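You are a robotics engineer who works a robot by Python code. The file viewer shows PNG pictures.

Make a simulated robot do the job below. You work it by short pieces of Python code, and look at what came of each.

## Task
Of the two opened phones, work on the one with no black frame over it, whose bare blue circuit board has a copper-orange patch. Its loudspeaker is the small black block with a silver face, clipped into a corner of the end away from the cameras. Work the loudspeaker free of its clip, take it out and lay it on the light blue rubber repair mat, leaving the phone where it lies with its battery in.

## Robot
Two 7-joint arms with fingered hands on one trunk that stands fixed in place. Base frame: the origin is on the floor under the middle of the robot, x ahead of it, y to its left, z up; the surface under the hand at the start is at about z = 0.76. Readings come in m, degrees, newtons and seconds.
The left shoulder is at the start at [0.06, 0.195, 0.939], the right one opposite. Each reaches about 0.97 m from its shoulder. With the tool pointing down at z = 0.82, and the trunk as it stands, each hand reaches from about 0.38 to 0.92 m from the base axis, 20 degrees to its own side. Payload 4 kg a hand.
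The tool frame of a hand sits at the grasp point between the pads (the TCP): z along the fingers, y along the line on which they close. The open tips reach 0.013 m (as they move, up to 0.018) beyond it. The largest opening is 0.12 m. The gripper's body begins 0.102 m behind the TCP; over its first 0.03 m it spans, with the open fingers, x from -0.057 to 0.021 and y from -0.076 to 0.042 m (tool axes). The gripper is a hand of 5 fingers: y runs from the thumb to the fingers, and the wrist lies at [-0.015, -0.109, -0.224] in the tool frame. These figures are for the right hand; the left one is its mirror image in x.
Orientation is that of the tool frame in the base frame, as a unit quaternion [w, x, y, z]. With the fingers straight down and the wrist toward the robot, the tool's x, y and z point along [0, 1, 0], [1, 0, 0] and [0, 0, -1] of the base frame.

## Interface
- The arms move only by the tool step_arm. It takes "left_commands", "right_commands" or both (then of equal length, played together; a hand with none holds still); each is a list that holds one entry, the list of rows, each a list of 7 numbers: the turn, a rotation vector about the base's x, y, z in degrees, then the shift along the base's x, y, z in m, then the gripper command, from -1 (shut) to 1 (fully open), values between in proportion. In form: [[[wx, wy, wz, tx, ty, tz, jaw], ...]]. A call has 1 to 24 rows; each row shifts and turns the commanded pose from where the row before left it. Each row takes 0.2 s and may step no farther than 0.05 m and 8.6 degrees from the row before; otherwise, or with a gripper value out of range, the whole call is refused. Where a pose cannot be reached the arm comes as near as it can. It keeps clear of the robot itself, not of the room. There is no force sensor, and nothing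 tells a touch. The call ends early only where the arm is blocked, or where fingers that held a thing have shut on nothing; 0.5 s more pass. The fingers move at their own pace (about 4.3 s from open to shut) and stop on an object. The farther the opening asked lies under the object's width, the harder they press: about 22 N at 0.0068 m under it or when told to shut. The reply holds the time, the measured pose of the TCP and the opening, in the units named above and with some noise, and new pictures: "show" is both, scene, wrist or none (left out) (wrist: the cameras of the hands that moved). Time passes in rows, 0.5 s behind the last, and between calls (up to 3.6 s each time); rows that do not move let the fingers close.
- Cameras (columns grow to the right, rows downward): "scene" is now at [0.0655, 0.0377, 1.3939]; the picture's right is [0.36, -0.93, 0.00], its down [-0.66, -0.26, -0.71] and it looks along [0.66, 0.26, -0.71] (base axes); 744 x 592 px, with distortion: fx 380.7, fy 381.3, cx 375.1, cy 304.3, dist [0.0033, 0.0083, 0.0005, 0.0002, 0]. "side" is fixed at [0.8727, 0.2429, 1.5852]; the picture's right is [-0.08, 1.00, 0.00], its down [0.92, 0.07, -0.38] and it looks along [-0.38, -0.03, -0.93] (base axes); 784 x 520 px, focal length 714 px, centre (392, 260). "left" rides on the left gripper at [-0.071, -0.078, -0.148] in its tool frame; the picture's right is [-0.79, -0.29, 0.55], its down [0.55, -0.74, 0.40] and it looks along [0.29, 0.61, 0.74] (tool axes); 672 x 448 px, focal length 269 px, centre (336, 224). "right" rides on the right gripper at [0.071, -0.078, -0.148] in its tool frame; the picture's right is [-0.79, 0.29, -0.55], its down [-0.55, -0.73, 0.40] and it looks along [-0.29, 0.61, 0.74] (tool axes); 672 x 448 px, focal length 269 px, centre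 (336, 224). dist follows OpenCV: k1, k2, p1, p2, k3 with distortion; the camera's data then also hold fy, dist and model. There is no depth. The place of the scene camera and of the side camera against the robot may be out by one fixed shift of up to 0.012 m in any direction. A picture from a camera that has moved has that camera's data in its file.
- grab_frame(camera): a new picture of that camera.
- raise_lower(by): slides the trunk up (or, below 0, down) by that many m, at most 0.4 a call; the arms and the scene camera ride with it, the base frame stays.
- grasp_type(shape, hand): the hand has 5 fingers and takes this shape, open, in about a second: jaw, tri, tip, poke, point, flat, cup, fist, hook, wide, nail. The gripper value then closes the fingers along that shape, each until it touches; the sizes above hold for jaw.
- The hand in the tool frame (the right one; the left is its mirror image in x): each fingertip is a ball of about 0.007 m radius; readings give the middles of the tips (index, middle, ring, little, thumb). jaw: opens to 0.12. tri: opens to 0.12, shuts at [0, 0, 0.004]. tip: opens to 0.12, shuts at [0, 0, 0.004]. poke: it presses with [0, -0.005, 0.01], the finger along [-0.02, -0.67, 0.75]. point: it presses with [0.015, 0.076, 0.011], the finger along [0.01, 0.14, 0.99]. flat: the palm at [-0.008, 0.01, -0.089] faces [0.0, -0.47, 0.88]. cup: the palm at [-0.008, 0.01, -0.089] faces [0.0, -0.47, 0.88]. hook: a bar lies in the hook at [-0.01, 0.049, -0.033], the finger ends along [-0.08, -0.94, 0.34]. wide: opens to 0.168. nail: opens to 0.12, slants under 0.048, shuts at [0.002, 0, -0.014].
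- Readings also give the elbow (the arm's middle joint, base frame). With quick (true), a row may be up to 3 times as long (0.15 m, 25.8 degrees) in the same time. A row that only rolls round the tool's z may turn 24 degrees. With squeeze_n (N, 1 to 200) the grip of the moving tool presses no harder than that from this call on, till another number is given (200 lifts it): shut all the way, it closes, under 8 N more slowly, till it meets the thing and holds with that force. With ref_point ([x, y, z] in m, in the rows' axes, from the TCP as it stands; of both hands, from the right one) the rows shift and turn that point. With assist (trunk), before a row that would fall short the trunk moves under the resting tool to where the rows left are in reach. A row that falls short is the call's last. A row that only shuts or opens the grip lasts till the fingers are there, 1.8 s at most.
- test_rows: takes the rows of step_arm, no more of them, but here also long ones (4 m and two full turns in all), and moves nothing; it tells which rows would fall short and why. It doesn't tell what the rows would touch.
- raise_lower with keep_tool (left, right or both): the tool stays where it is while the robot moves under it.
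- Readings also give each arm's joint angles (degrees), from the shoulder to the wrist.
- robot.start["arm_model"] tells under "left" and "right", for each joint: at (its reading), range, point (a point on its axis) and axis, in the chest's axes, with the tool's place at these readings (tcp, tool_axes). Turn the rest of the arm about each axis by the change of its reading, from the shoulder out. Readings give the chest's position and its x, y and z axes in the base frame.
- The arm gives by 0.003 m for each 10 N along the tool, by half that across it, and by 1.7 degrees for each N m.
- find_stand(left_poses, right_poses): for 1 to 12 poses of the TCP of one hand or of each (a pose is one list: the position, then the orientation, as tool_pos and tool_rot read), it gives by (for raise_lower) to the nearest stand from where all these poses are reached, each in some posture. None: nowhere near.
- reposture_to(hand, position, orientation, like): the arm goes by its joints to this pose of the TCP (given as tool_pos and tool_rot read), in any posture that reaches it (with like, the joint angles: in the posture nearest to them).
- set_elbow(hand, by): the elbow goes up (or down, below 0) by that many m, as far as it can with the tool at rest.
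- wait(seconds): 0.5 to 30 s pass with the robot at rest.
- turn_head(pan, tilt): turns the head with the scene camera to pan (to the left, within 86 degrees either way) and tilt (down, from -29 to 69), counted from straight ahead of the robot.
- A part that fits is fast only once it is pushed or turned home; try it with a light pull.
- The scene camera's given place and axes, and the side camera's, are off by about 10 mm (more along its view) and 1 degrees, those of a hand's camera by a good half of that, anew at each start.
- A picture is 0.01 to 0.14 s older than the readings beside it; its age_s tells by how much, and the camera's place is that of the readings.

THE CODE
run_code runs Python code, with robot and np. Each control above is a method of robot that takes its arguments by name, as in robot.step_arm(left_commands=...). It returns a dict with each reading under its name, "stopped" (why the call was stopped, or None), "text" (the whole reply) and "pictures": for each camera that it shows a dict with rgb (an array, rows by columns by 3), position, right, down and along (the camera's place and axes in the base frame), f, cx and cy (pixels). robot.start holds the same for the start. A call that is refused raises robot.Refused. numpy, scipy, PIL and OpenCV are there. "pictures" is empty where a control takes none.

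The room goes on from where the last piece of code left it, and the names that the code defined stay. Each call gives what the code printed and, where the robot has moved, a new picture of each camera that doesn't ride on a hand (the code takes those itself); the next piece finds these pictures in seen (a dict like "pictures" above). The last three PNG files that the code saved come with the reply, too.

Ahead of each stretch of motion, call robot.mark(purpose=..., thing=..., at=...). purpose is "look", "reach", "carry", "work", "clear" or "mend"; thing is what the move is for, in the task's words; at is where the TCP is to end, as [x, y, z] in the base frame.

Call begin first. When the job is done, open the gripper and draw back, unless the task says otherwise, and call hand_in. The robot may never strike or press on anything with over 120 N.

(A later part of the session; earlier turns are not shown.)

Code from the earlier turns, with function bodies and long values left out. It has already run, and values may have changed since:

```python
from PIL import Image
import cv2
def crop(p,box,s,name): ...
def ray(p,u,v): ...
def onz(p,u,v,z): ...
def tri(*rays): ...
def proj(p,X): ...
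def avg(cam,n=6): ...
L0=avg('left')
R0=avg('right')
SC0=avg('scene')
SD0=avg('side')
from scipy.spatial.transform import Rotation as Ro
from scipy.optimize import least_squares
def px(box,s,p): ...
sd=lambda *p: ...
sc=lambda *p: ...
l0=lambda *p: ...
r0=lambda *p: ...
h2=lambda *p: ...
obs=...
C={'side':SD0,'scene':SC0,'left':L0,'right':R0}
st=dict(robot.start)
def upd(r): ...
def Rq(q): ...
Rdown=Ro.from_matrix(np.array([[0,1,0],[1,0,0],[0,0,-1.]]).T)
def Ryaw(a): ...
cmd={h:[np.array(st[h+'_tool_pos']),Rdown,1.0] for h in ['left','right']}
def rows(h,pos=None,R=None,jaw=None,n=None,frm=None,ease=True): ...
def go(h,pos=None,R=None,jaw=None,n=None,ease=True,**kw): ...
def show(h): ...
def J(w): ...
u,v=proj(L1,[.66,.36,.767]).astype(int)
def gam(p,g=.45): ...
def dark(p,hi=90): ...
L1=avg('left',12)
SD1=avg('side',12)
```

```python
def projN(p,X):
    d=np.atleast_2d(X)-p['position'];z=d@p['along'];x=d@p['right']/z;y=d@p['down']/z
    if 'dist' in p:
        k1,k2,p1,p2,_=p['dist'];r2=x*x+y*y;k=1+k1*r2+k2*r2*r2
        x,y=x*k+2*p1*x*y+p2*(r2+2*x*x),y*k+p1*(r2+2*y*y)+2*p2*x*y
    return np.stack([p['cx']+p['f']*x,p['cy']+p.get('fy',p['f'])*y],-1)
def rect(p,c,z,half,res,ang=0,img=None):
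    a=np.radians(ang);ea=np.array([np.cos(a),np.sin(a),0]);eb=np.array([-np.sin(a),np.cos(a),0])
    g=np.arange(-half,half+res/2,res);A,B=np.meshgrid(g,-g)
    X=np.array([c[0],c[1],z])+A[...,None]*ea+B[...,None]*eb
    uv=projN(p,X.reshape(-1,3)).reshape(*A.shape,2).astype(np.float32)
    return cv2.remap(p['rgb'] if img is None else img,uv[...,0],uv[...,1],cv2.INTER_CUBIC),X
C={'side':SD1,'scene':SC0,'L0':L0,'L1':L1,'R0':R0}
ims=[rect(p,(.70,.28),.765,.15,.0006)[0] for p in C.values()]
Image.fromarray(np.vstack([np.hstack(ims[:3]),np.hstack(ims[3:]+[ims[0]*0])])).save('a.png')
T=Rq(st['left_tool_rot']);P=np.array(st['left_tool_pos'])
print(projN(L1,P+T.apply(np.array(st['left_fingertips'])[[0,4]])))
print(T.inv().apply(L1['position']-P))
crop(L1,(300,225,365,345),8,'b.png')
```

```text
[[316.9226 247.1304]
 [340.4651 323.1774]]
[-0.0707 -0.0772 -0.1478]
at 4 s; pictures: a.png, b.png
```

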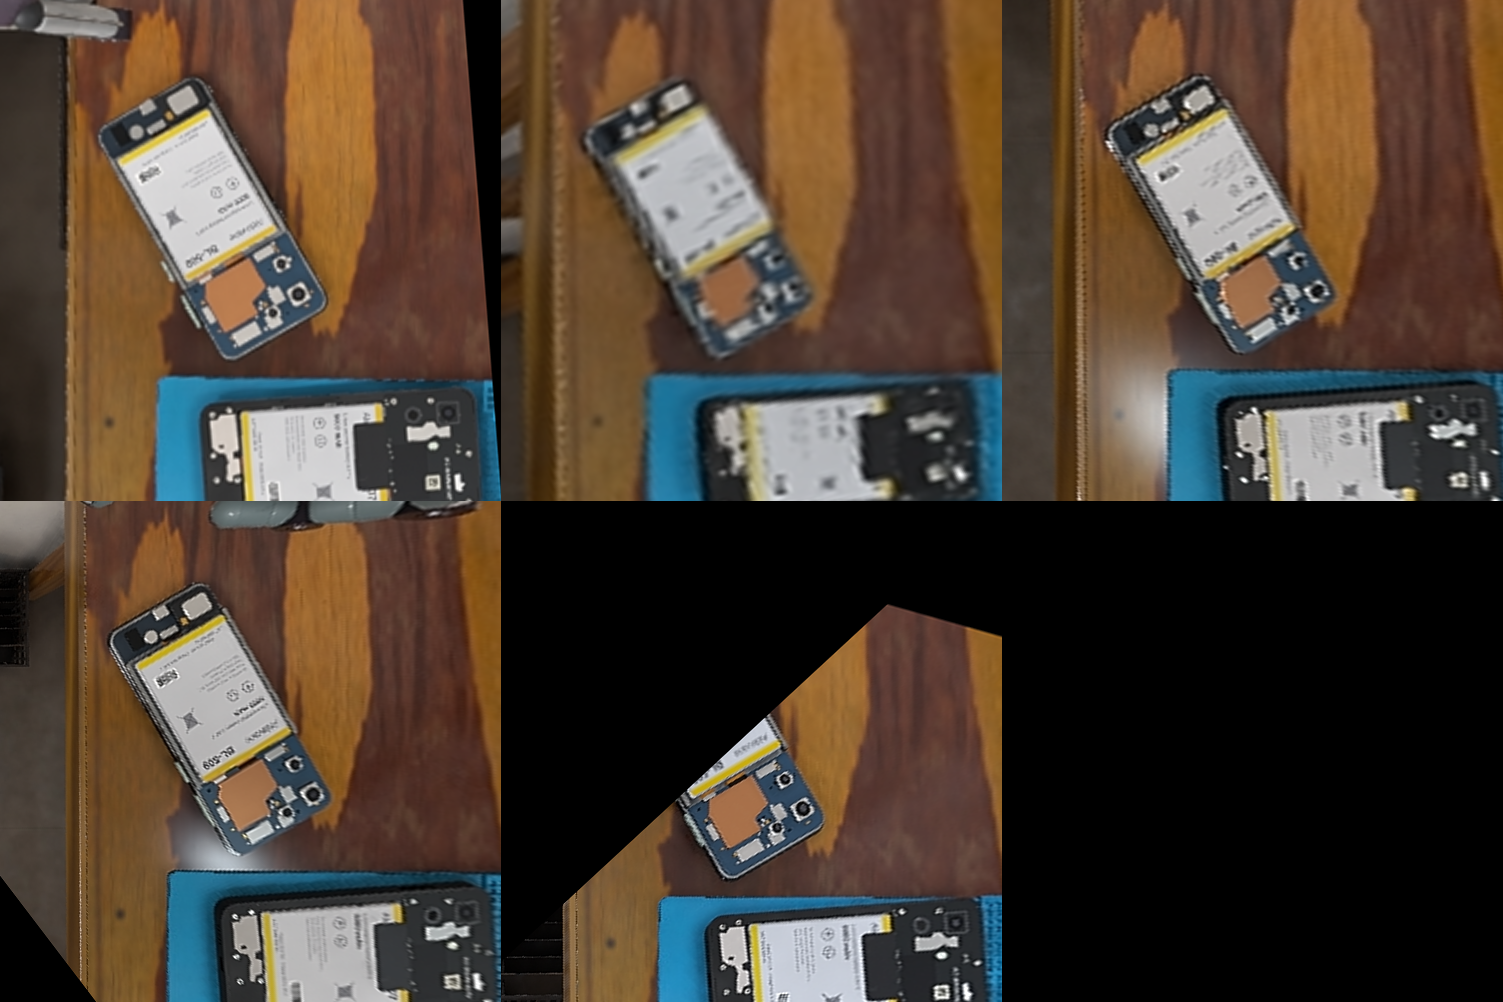

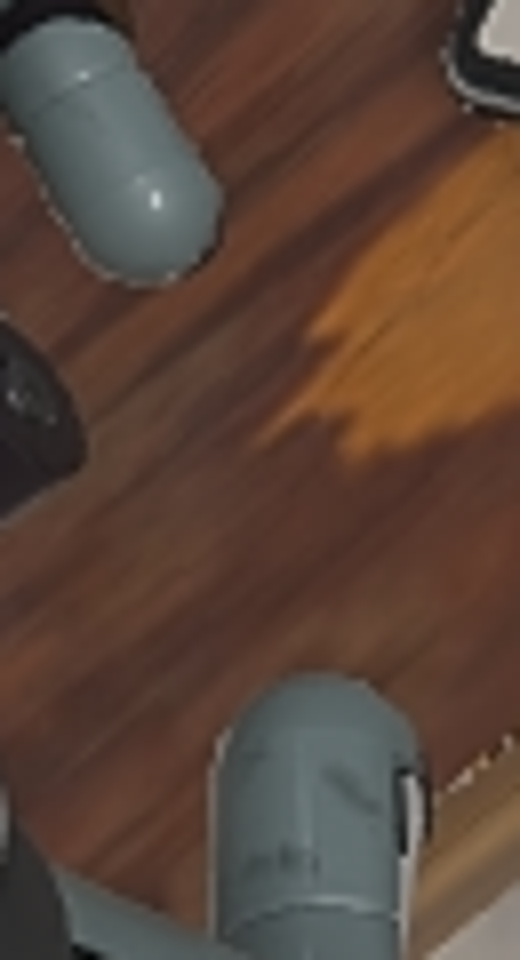

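```python
def t2w(u,v): return np.array([.70-.15+u*.0006,.28+.15-(v-501)*.0006])
F={'t1':(165,535,'t',.014),'t2':(100,605,'t',.009),'t3':(335,822,'t',.007),'t4':(120,913,'t',.008),'t5':(362,660,'t',.016),'t6':(128,570,'t',.012),'t7':(335,520,'t',.02),
'spk':(197,605,'p',.011),'usb':(161,612,'p',.006),'vib':(151,636,'p',.006),'gold':(184,621,'p',.003),'con':(170,633,'p',.006),'bar':(166,681,'b',.009),'qr':(191,720,'b',.009),'ico':(238,691,'b',.009),'bl':(214,764,'b',.007),
'cam':(313,793,'p',.006),'cam2':(294,764,'p',.004),'cam3':(287,813,'p',.004),'cop':(247,795,'p',.018),'sh':(258,833,'p',.009),'matc':(173,876,'p',.008),'qr2':(343,993,'p',.008),'w2':(445,930,'p',.012),'sil2':(243,935,'p',.016)}
del F['t7']
off={'side':np.array([-.008,-.001]),'scene':np.array([-.013,.001]),'L0':np.array([0,.002]),'R0':np.array([-.007,-.011])}
def match(pa,pb,xy,z,half,o,srch=.009,res=.0002):
    A,_=rect(pa,xy,z,half,res);B,_=rect(pb,xy+o,z,half+srch,res)
    A=cv2.GaussianBlur(A,(0,0),3);B=cv2.GaussianBlur(B,(0,0),2)
    m=cv2.matchTemplate(B,A,cv2.TM_CCOEFF_NORMED);_,s,_,loc=cv2.minMaxLoc(m)
    d=np.array([loc[0]*res-srch,-(loc[1]*res-srch)])
    return projN(pb,[*(xy+o+d),z])[0],s,o+d
OB={}
for k,(u,v,ty,half) in F.items():
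    xy=t2w(u,v);OB[k]={'L1':projN(L1,[*xy,.765])[0]};out=k
    for c in off:
        q=projN(C[c],[*(xy+off[c]),.765])[0];H,W=C[c]['rgb'].shape[:2]
        if not(10<q[0]<W-10 and 10<q[1]<H-10):continue
        uv,s,d=match(L1,C[c],xy,.765,half,off[c],.007)
        out+=f' | {c} {s:.2f} {d*1000}'
        if s>.75:OB[k][c]=uv
    print(out)
def adj(p,x):
    M=np.array([p['right'],p['down'],p['along']]).T;q=dict(p)
    q['position']=p['position']+M@x[:3];M=M@Ro.from_rotvec(x[3:6]).as_matrix()
    q['right'],q['down'],q['along']=M.T;return q
grp=lambda c:{'si':0,'sc':1}.get(c[:2],2 if c[0]=='L' else 3)
FT=[('L1',P+T.apply(np.array(st['left_fingertips'])[0]),px((300,225),8,(143,208))),('L1',P+T.apply(np.array(st['left_fingertips'])[4]),px((300,225),8,(318,772)))]
def BA():
    ks=[k for k in OB if len(OB[k])>1]
    x0=np.concatenate([np.zeros(24),[.758,.766]]+[onz(C[list(OB[k])[0]],*list(OB[k].values())[0],.765) for k in ks])
    def res(x):
        cs={c:adj(p,x[6*grp(c):6*grp(c)+6]) for c,p in C.items()};r=[]
        for g in range(4):
            s=1 if g<2 else .55
            r+=list(x[6*g:6*g+3]/(.007*s))+list(x[6*g+3:6*g+6]/(.012*s))
        for i,k in enumerate(ks):
            X=x[26+3*i:29+3*i]
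            for c,uv in OB[k].items(): r+=list((projN(cs[c],X)[0]-uv)/.35)
            if F[k][2]=='t':r.append((X[2]-x[24])/.0002)
            if F[k][2]=='b':r.append((X[2]-x[25])/.0002)
        for c,X,uv in FT:r+=list((projN(cs[c],X)[0]-uv)/1.5)
        return np.array(r)
    s=least_squares(res,x0,loss='soft_l1',x_scale=.01);x=s.x
    print('cost',s.cost,len(s.fun),'table,batt',x[24:26]);print(x[:24].reshape(4,6))
    cov=np.linalg.inv(s.jac.T@s.jac);print('sd',np.sqrt(np.diag(cov))[24:26],s.fun[-2*len(FT):])
    return x,{k:x[26+3*i:29+3*i] for i,k in enumerate(ks)}
xb,PT=BA()
for k,v in PT.items():print(k,v)
```

```text
t1 | side 0.98 [-2.6  5.4] | scene 0.96 [-15.6   3. ] | L0 0.98 [-1.6  5.8]
t2 | side 0.96 [-5.   2.6] | scene 0.92 [-16.2   1.2] | L0 0.93 [-2.2  3.2]
t3 | side 0.88 [-1.  -4.8] | scene 0.94 [-11.   -2.8] | L0 0.98 [2.  0.6] | R0 0.99 [ -3.4 -16. ]
t4 | side 0.99 [-6.6 -5.6] | scene 0.92 [-14.  -5.] | L0 0.53 [-2. -1.] | R0 0.99 [ -6.4 -17.4]
t5 | side 0.76 [-1.  6.] | scene 0.97 [-10.8   0. ] | L0 0.99 [2.4 3.6] | R0 0.99 [ -2.4 -13.4]
t6 | side 0.99 [-4.2  3.6] | scene 0.97 [-16.    1.6] | L0 0.99 [-2.2  5.2]
spk | side 0.95 [-8.4  2.8] | scene 0.92 [-12.8   4. ] | L0 0.96 [-0.2  3.2]
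usb | side 0.96 [-8.   2.6] | scene 0.90 [-13.8   2.8] | L0 0.93 [-0.8  3.4]
vib | side 0.97 [-8.6  2.2] | scene 0.90 [-13.8   2.6] | L0 0.95 [-0.8  3.2]
gold | side 0.95 [-8.8  2.8] | scene 0.76 [-13.4   3.2] | L0 0.94 [-0.2  2.8]
con | side 0.89 [-7.6  2.6] | scene 0.88 [-14.    2.6] | L0 0.91 [-0.6  3.2]
bar | side 0.95 [-10.4   1.8] | scene 0.87 [-12.2   3.4] | L0 0.94 [-0.2  2.4]
qr | side 0.99 [-10.4   1.2] | scene 0.93 [-12.2   3.4] | L0 0.98 [0. 2.]
ico | side 0.86 [-9.4  1.4] | scene 0.73 [-12.8   3.8] | L0 0.75 [0.2 2.6]
bl | side 0.95 [-10.2   0.6] | scene 0.80 [-12.    2.8] | L0 0.88 [0.2 1.6]
cam | side 0.93 [-8.6 -0.6] | scene 0.57 [-10.8   3.2] | L0 0.91 [1.4 1.2] | R0 0.89 [-6.6 -8.8]
cam2 | side 0.91 [-8.2 -0.2] | scene 0.71 [-11.6   3. ] | L0 0.93 [1.4 1.6] | R0 0.83 [-6.8 -8.8]
cam3 | side 0.93 [-8.6 -0.8] | scene 0.86 [-11.4   2.4] | L0 0.92 [1.2 1. ] | R0 0.88 [-6.8 -9.2]
cop | side 0.89 [-8. -1.] | scene 0.84 [-12.2   1.4] | L0 0.92 [0.4 1.2] | R0 0.88 [ -6.6 -10.6]
sh | side 0.95 [-7.8 -1.4] | scene 0.93 [-12.2   1. ] | L0 0.97 [0.6 1. ] | R0 0.94 [ -6.6 -10.6]
matc | side 0.89 [-7.  -3.2] | scene 0.87 [-13.6  -2.6] | L0 0.76 [1.8 0.2] | R0 0.92 [ -6.4 -15. ]
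qr2 | side 0.99 [-12.8  -0.6] | scene 0.95 [-10.6   4.6] | L0 0.99 [1.8 0.2] | R0 0.96 [-8.  -6.4]
w2 | side 0.98 [-11.4  -0.8] | scene 0.93 [-10.6   5.2] | L0 0.98 [2.6 0.6] | R0 0.97 [-7. -6.]
sil2 | side 0.88 [-13.   -0.2] | scene 0.89 [-11.    4.4] | L0 0.95 [1.  0.6] | R0 0.94 [-8.2 -6.6]
cost 41.884210620587396 246 table,batt [0.7549 0.7621]
[[-0.0046  0.0045 -0.0068 -0.0059 -0.0017  0.0025]
 [ 0.004  -0.0003 -0.0059  0.0041  0.0083  0.0123]
 [ 0.0005 -0.0005 -0.0056  0.0025  0.0033  0.0096]
 [ 0.003  -0.0059  0.     -0.0103  0.0005  0.0046]]
sd [0.0033 0.0033] [-0.8005 -1.6124  0.2097  0.1772]
t1 [0.655  0.4121 0.7548]
t2 [0.6129 0.3671 0.7549]
t3 [0.7608 0.2273 0.755 ]
t4 [0.6234 0.1707 0.7549]
t5 [0.7793 0.3308 0.755 ]
t6 [0.6309 0.3895 0.7549]
spk [0.6703 0.3661 0.761 ]
usb [0.6486 0.362  0.7597]
vib [0.642 0.347 0.76 ]
gold [0.662  0.3562 0.761 ]
con [0.6543 0.349  0.7594]
bar [0.6498 0.319  0.7621]
qr [0.6648 0.2948 0.7621]
ico [0.6941 0.3125 0.7621]
bl [0.6788 0.2675 0.7621]
cam [0.7401 0.2488 0.7617]
cam2 [0.7288 0.2669 0.7614]
cam3 [0.7241 0.2365 0.7614]
cop [0.7005 0.2473 0.7601]
sh [0.7071 0.2238 0.7601]
matc [0.6561 0.1953 0.7569]
qr2 [0.754  0.128  0.7644]
w2 [0.817  0.1658 0.7643]
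sil2 [0.6937 0.1637 0.7643]
at 4 s; pictures: none, as the robot has not moved
```

```python
def cal(c,p=None): return adj(C[c] if p is None else p,xb[6*grp(c):6*grp(c)+6])
def grid(im,half,res,step=.005):
    im=im.copy();n=im.shape[0]
    for g in np.arange(-int(half/step),int(half/step)+1):
        i=int(round((g*step+half)/res))
        cv2.putText(im,str(int(round(g*step*1000))),(i-8,14),0,.45,(255,0,0),1);cv2.putText(im,str(-int(round(g*step*1000))),(2,i+5),0,.45,(255,0,0),1)
        for h in np.arange(-int(half/step),int(half/step)+1):
            cv2.circle(im,(i,int(round((h*step+half)/res))),1,(255,0,0),-1)
    return im
ims=[grid(rect(cal(c),PT['spk'],.7607,.026,.00007,30,gam(C[c],.55))[0],.026,.00007) for c in ['side','L1','L0','scene']]
Image.fromarray(np.vstack([np.hstack(ims[:2]),np.hstack(ims[2:])])).save('a.png')
ims=[grid(rect(cal(c),(.685,.297),.7607,.09,.00022,30,gam(C[c],.75))[0],.09,.00022,.01) for c in ['side','L1']]
Image.fromarray(np.hstack(ims)).save('b.png')
```

```text
at 4 s; pictures: a.png, b.png
```

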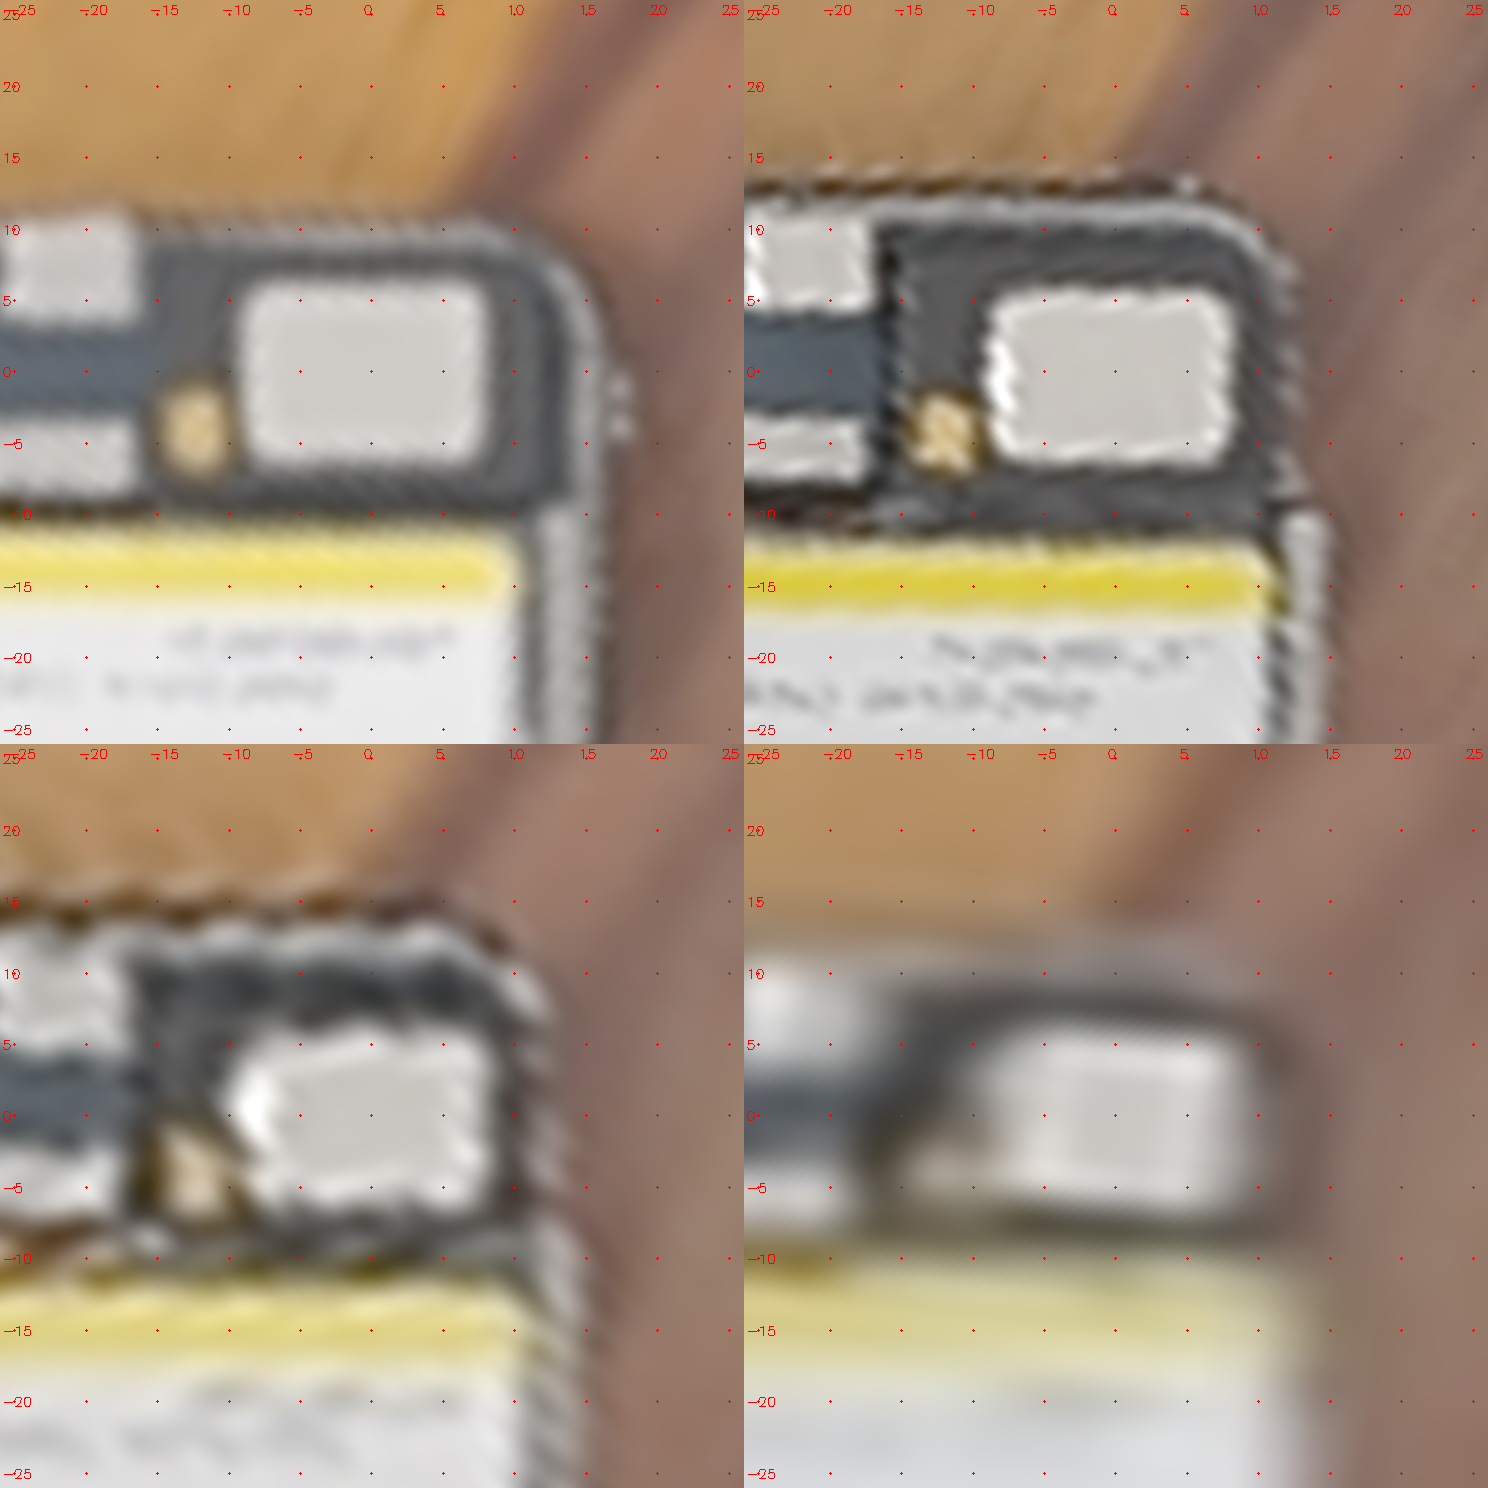

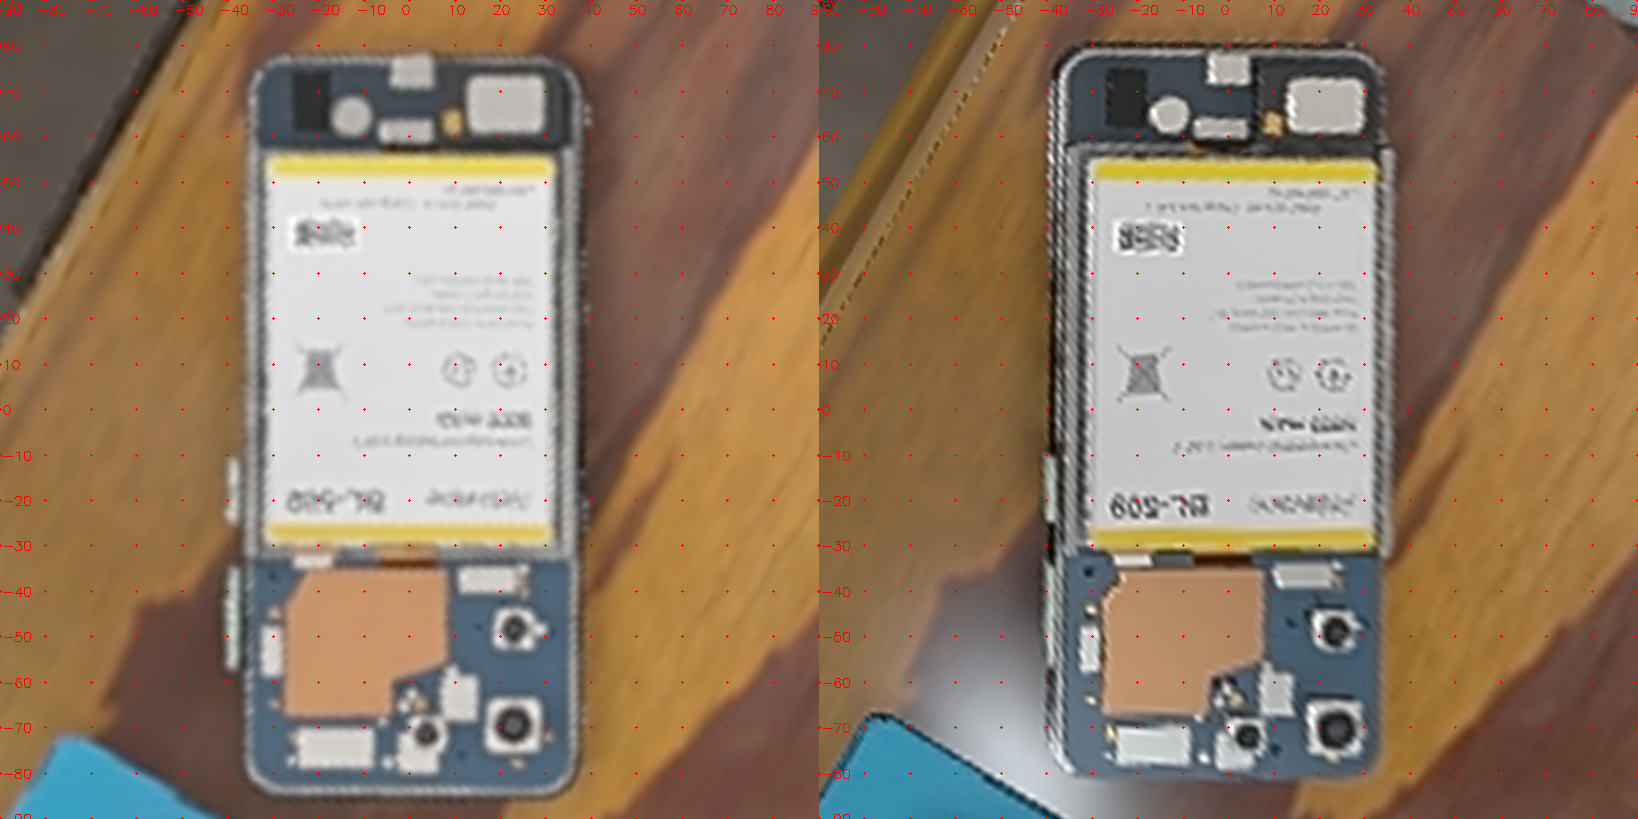

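```python
ea=np.array([np.cos(np.radians(30)),np.sin(np.radians(30)),0]);eb=np.array([-ea[1],ea[0],0]);ez=np.array([0,0,1.])
spk=PT['spk']-.002*ea
press=PT['spk']-.017*ea-.080*eb;press[2]=.762
RR=Ryaw(75);tipR=np.array([.015,.076,.011])
pR=press-RR.apply(tipR);print(spk,press,pR)
rl,cl=rows('left',[spk[0],spk[1],.783],Ryaw(30),n=16);rr,cr=rows('right',pR+.025*ez,RR,n=16)
print(robot.test_rows(left_commands=[rl],right_commands=[rr])['text'])
print(robot.test_rows(right_commands=[rows('right',pR-.005*ez,RR,n=16)[0]])['text'])
```

```text
[0.6685 0.3651 0.761 ] [0.6955 0.2883 0.762 ] [0.6904 0.211  0.773 ]
every row is in reach
left fingertips at the last pose, as now bent (base frame): [[0.691, 0.378, 0.797], [0.658, 0.368, 0.84], [0.648, 0.379, 0.85], [0.64, 0.391, 0.857], [0.645, 0.351, 0.798]]
right fingertips at the last pose, as now bent (base frame): [[0.701, 0.276, 0.793], [0.717, 0.272, 0.793], [0.734, 0.269, 0.798], [0.749, 0.266, 0.816], [0.672, 0.145, 0.796]]
every row is in reach
right fingertips at the last pose, as now bent (base frame): [[0.701, 0.276, 0.763], [0.717, 0.272, 0.763], [0.734, 0.269, 0.768], [0.749, 0.266, 0.786], [0.672, 0.145, 0.766]]
at 4 s; pictures: scene, side
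```

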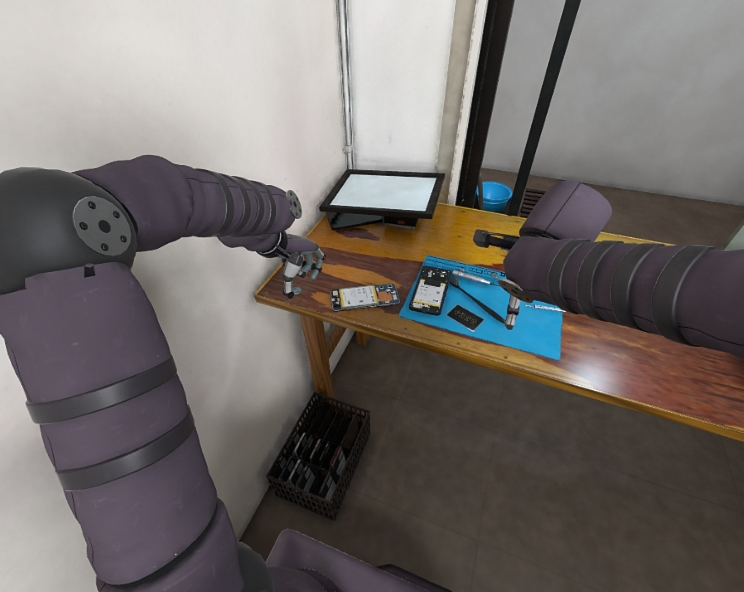

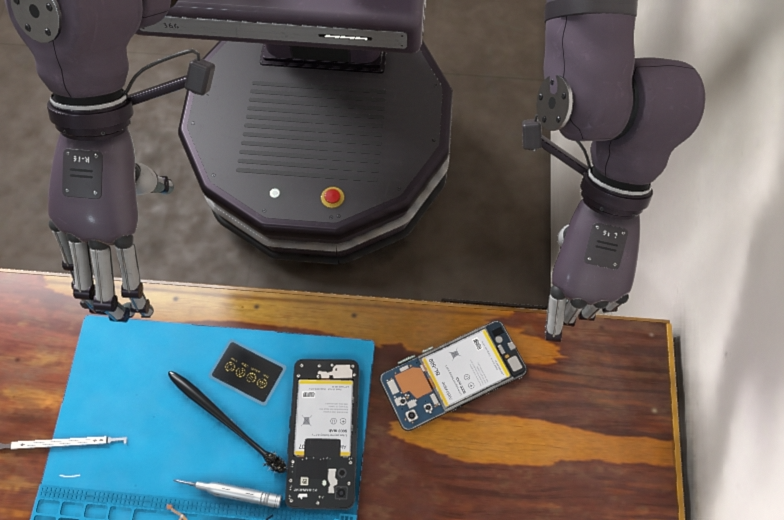

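```python
def both(l,r,n,**kw):
    rl,cl=rows('left',*l,n=n);rr,cr=rows('right',*r,n=n)
    x=upd(robot.step_arm(left_commands=[rl],right_commands=[rr],**kw));cmd['left']=cl;cmd['right']=cr;show('left');show('right');return x
robot.mark(purpose='reach',thing='loudspeaker (left hand), phone to steady it (right hand)',at=[float(spk[0]),float(spk[1]),.78])
upd(robot.grasp_type(shape='point',hand='right'));show('right')
both(([spk[0],spk[1],.78],Ryaw(30)),(pR+[0,-.02,.03],RR),16)
L2=avg('left',8);R2=avg('right',8);SD2=avg('side',8)
crop(L2,(0,0,672,448),2,'a.png');crop(R2,(0,0,672,448),2,'b.png');crop(SD2,(360,260,620,460),5,'c.png')
```

```text
5.5 right [0.6158, -0.0258, 0.9265] [0.0, 0.708, 0.707, -0.001] 0.1141 [[0.0144, 0.0766, 0.0042], [-0.01, -0.0119, -0.0655], [-0.024, -0.0139, -0.0676], [-0.0366, -0.014, -0.0721], [0.0201, 0.0483, -0.0293]] [0.2076, -0.2264, 1.2596] [-28.4, 22.1, 1.4, 109.7, -61.3, 38.3, 69.7]
9.8 left [0.667, 0.3641, 0.7802] [-0.001, 0.502, 0.865, -0.001] 0.0392 [[0.0003, 0.0273, -0.0133], [0.0079, -0.0069, -0.0555], [0.0234, -0.01, -0.0657], [0.0367, -0.0113, -0.0737], [0.0002, -0.0269, -0.0144]] [0.301, 0.1597, 1.1967] [-33.0, 45.9, -53.8, 97.6, 2.0, 13.2, 23.8]
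9.8 right [0.6883, 0.1894, 0.8048] [0.0, 0.133, 0.991, -0.002] 0.1141 [[0.0142, 0.0744, 0.0041], [-0.0106, -0.0108, -0.0693], [-0.0237, -0.0129, -0.075], [-0.0369, -0.0122, -0.0787], [0.0201, 0.0461, -0.031]] [0.3901, -0.1513, 1.0593] [-9.1, 69.5, 47.6, 59.2, -45.0, 50.6, -26.0]
at 10 s; pictures: scene, side, a.png, b.png, c.png
```

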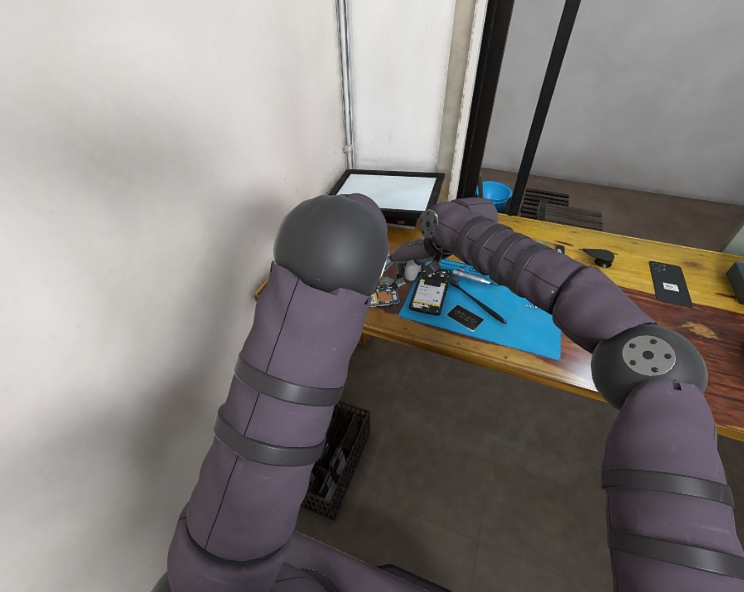

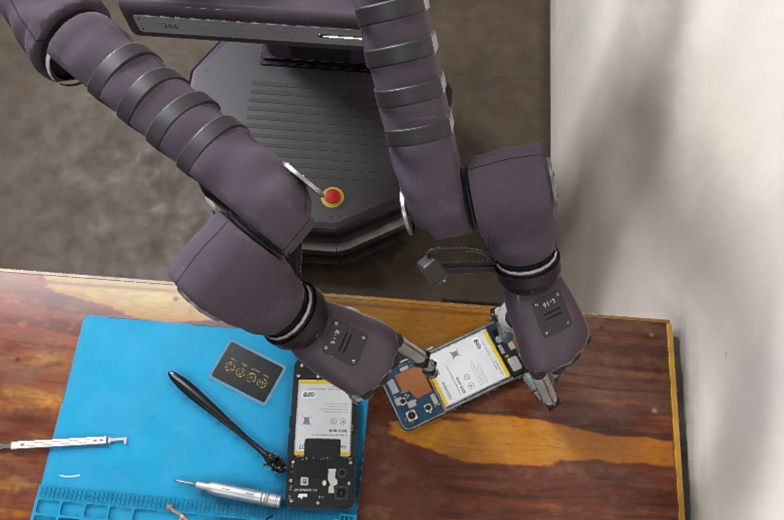

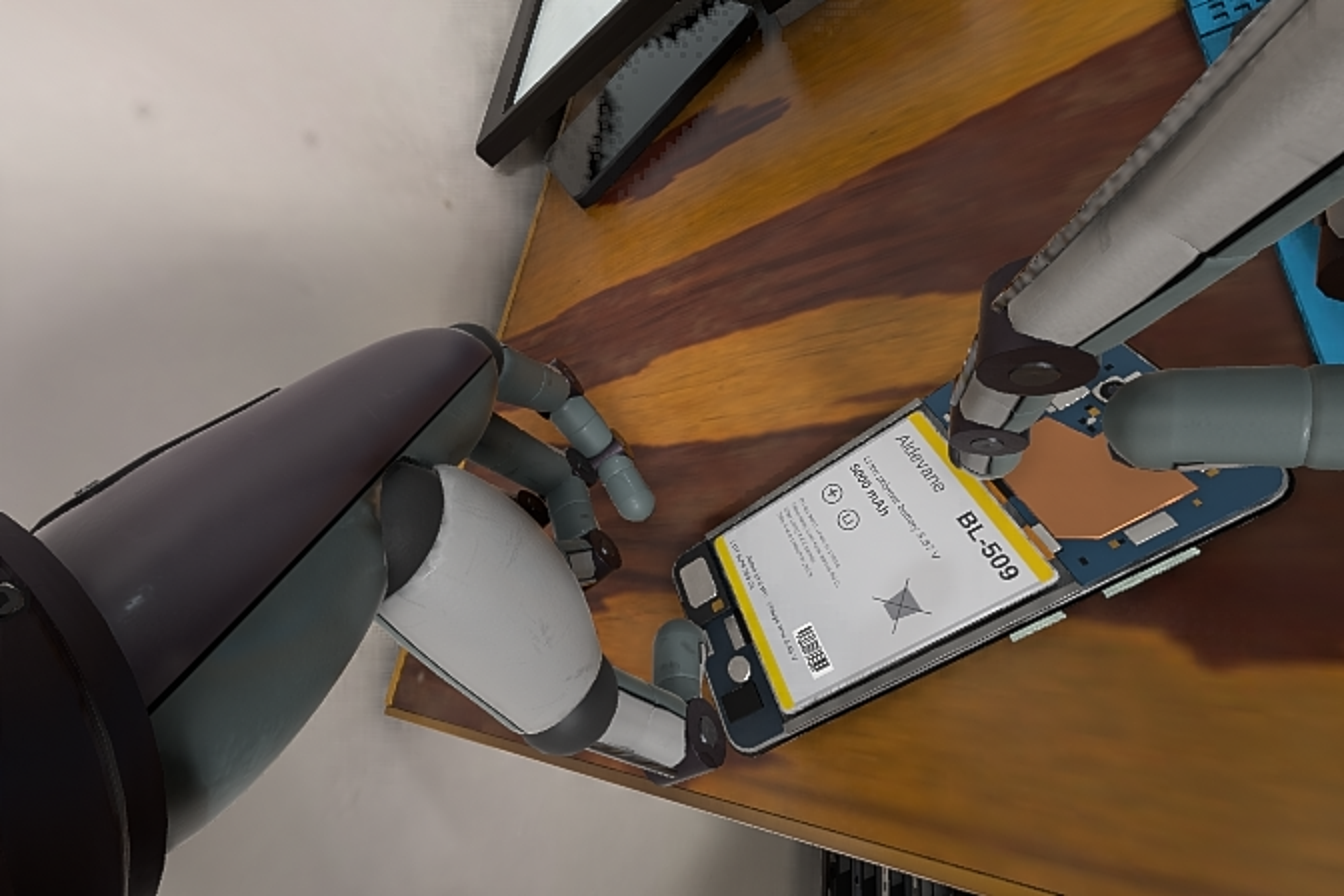

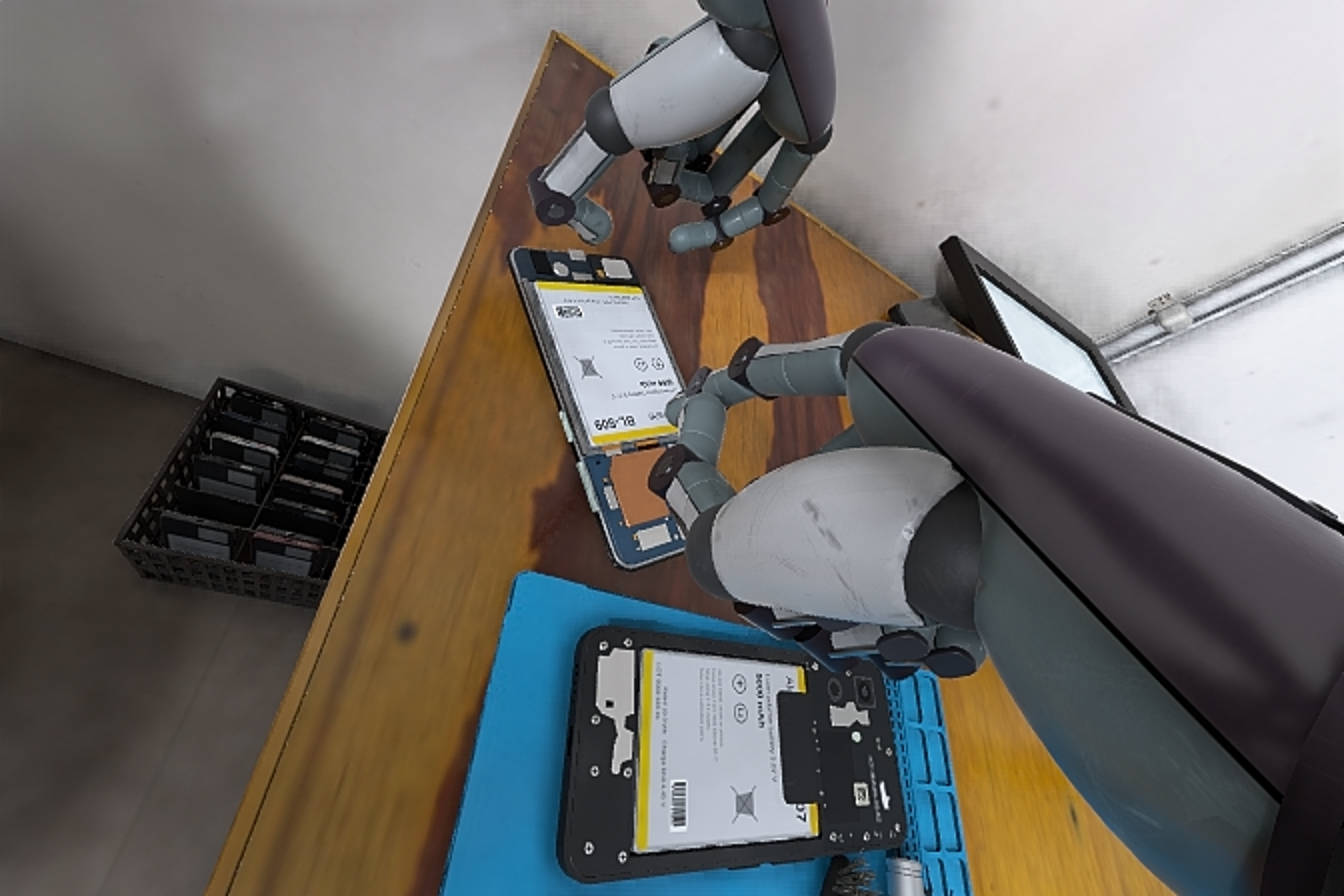

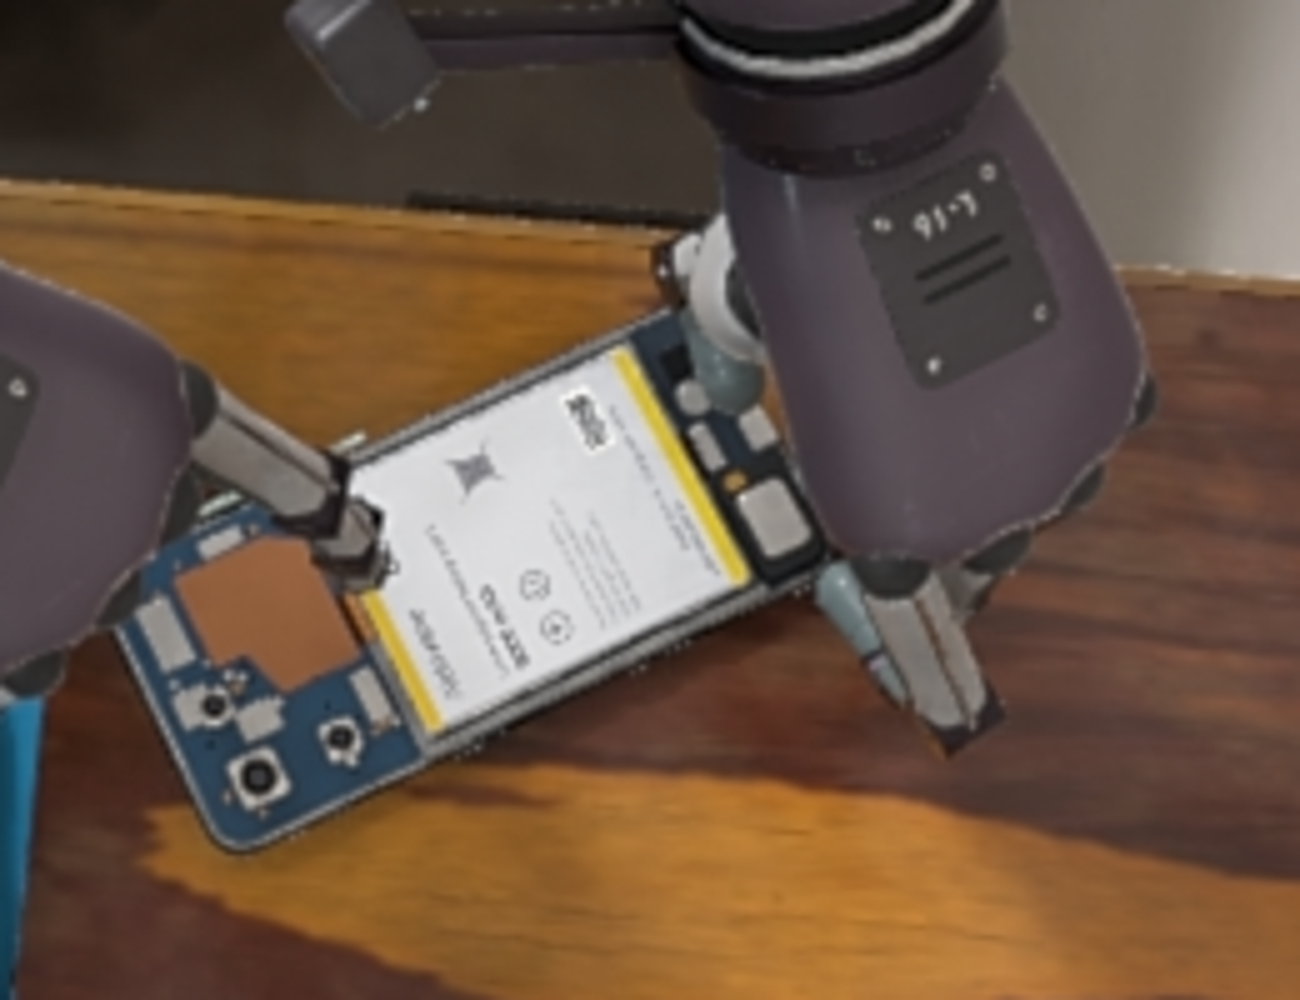

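```python
C['L2']=L2;C['R2']=R2;C['side2']=SD2
vis={'L2':['spk','vib','gold','con','bar','qr','ico','bl','t5'],'R2':['spk','vib','usb','bar','qr','ico','bl','sh','t4','matc','qr2','w2','sil2','t2']}
for c,ks in vis.items():
    for k in ks:
        uv,s,d=match(cal('L1'),cal(c),onz(cal('L1'),*OB[k]['L1'],PT[k][2])[:2],PT[k][2],F[k][3],np.zeros(2),.006)
        print(c,k,round(s,2),d*1000)
        if s>.7:OB[k][c]=uv
xb,PT=BA()
for k,v in PT.items():print(k,v)
crop(R2,(255,80,375,160),10,'a.png');crop(L2,(300,225,390,355),9,'b.png');crop(SD2,(485,315,550,400),12,'c.png')
```

```text
L2 spk 0.93 [-4.4  2.2]
L2 vib 0.95 [-4.2  2. ]
L2 gold 0.9 [-4.4  2.2]
L2 con 0.8 [-4.6  2.6]
L2 bar 0.9 [-4.4  2.2]
L2 qr 0.98 [-4.4  2.4]
L2 ico 0.8 [-4.4  2.2]
L2 bl 0.92 [-4.6  2.4]
L2 t5 0.98 [-4.  2.]
R2 spk 0.95 [0.  1.4]
R2 vib 0.93 [-0.2  0.8]
R2 usb 0.92 [-0.4  1.2]
R2 bar 0.9 [-0.2  1. ]
R2 qr 0.98 [0.2 0.6]
R2 ico 0.83 [0.6 0.6]
R2 bl 0.94 [0.4 0.4]
R2 sh 0.94 [1. 0.]
R2 t4 0.98 [ 0.4 -1. ]
R2 matc 0.91 [ 0.6 -0.4]
R2 qr2 0.97 [ 2.4 -1.2]
R2 w2 0.97 [ 3.  -0.6]
R2 sil2 0.94 [ 1.4 -0.8]
R2 t2 0.97 [-0.2  0.6]
cost 60.71649873716292 292 table,batt [0.7624 0.7695]
[[-0.0042  0.002  -0.0018 -0.0035 -0.0045 -0.0044]
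 [ 0.0074 -0.0036 -0.0027  0.0032  0.0052  0.0047]
 [ 0.0002 -0.0042 -0.0106 -0.0036  0.007   0.0018]
 [ 0.0021 -0.0071 -0.0025 -0.0039  0.0032 -0.0016]]
sd [0.0015 0.0015] [-1.0061  0.1963 -0.7434  1.0489]
t1 [0.6504 0.4081 0.7624]
t2 [0.6093 0.3633 0.7623]
t3 [0.7563 0.2265 0.7625]
t4 [0.6213 0.1694 0.7628]
t5 [0.7737 0.3285 0.7624]
t6 [0.6268 0.3856 0.7624]
spk [0.6658 0.3628 0.7683]
usb [0.6444 0.3586 0.7671]
vib [0.6383 0.3438 0.7671]
gold [0.6578 0.353  0.7682]
con [0.6501 0.3459 0.7668]
bar [0.6459 0.3163 0.7695]
qr [0.661  0.2925 0.7696]
ico [0.6898 0.3101 0.7695]
bl [0.6749 0.2657 0.7696]
cam [0.7357 0.2475 0.7691]
cam2 [0.7245 0.2652 0.7687]
cam3 [0.7201 0.2353 0.769 ]
cop [0.6968 0.2457 0.7676]
sh [0.7034 0.2225 0.7679]
matc [0.6533 0.194  0.765 ]
qr2 [0.7502 0.1285 0.7726]
w2 [0.8122 0.1663 0.7721]
sil2 [0.6904 0.1632 0.7724]
at 10 s; pictures: a.png, b.png, c.png
```

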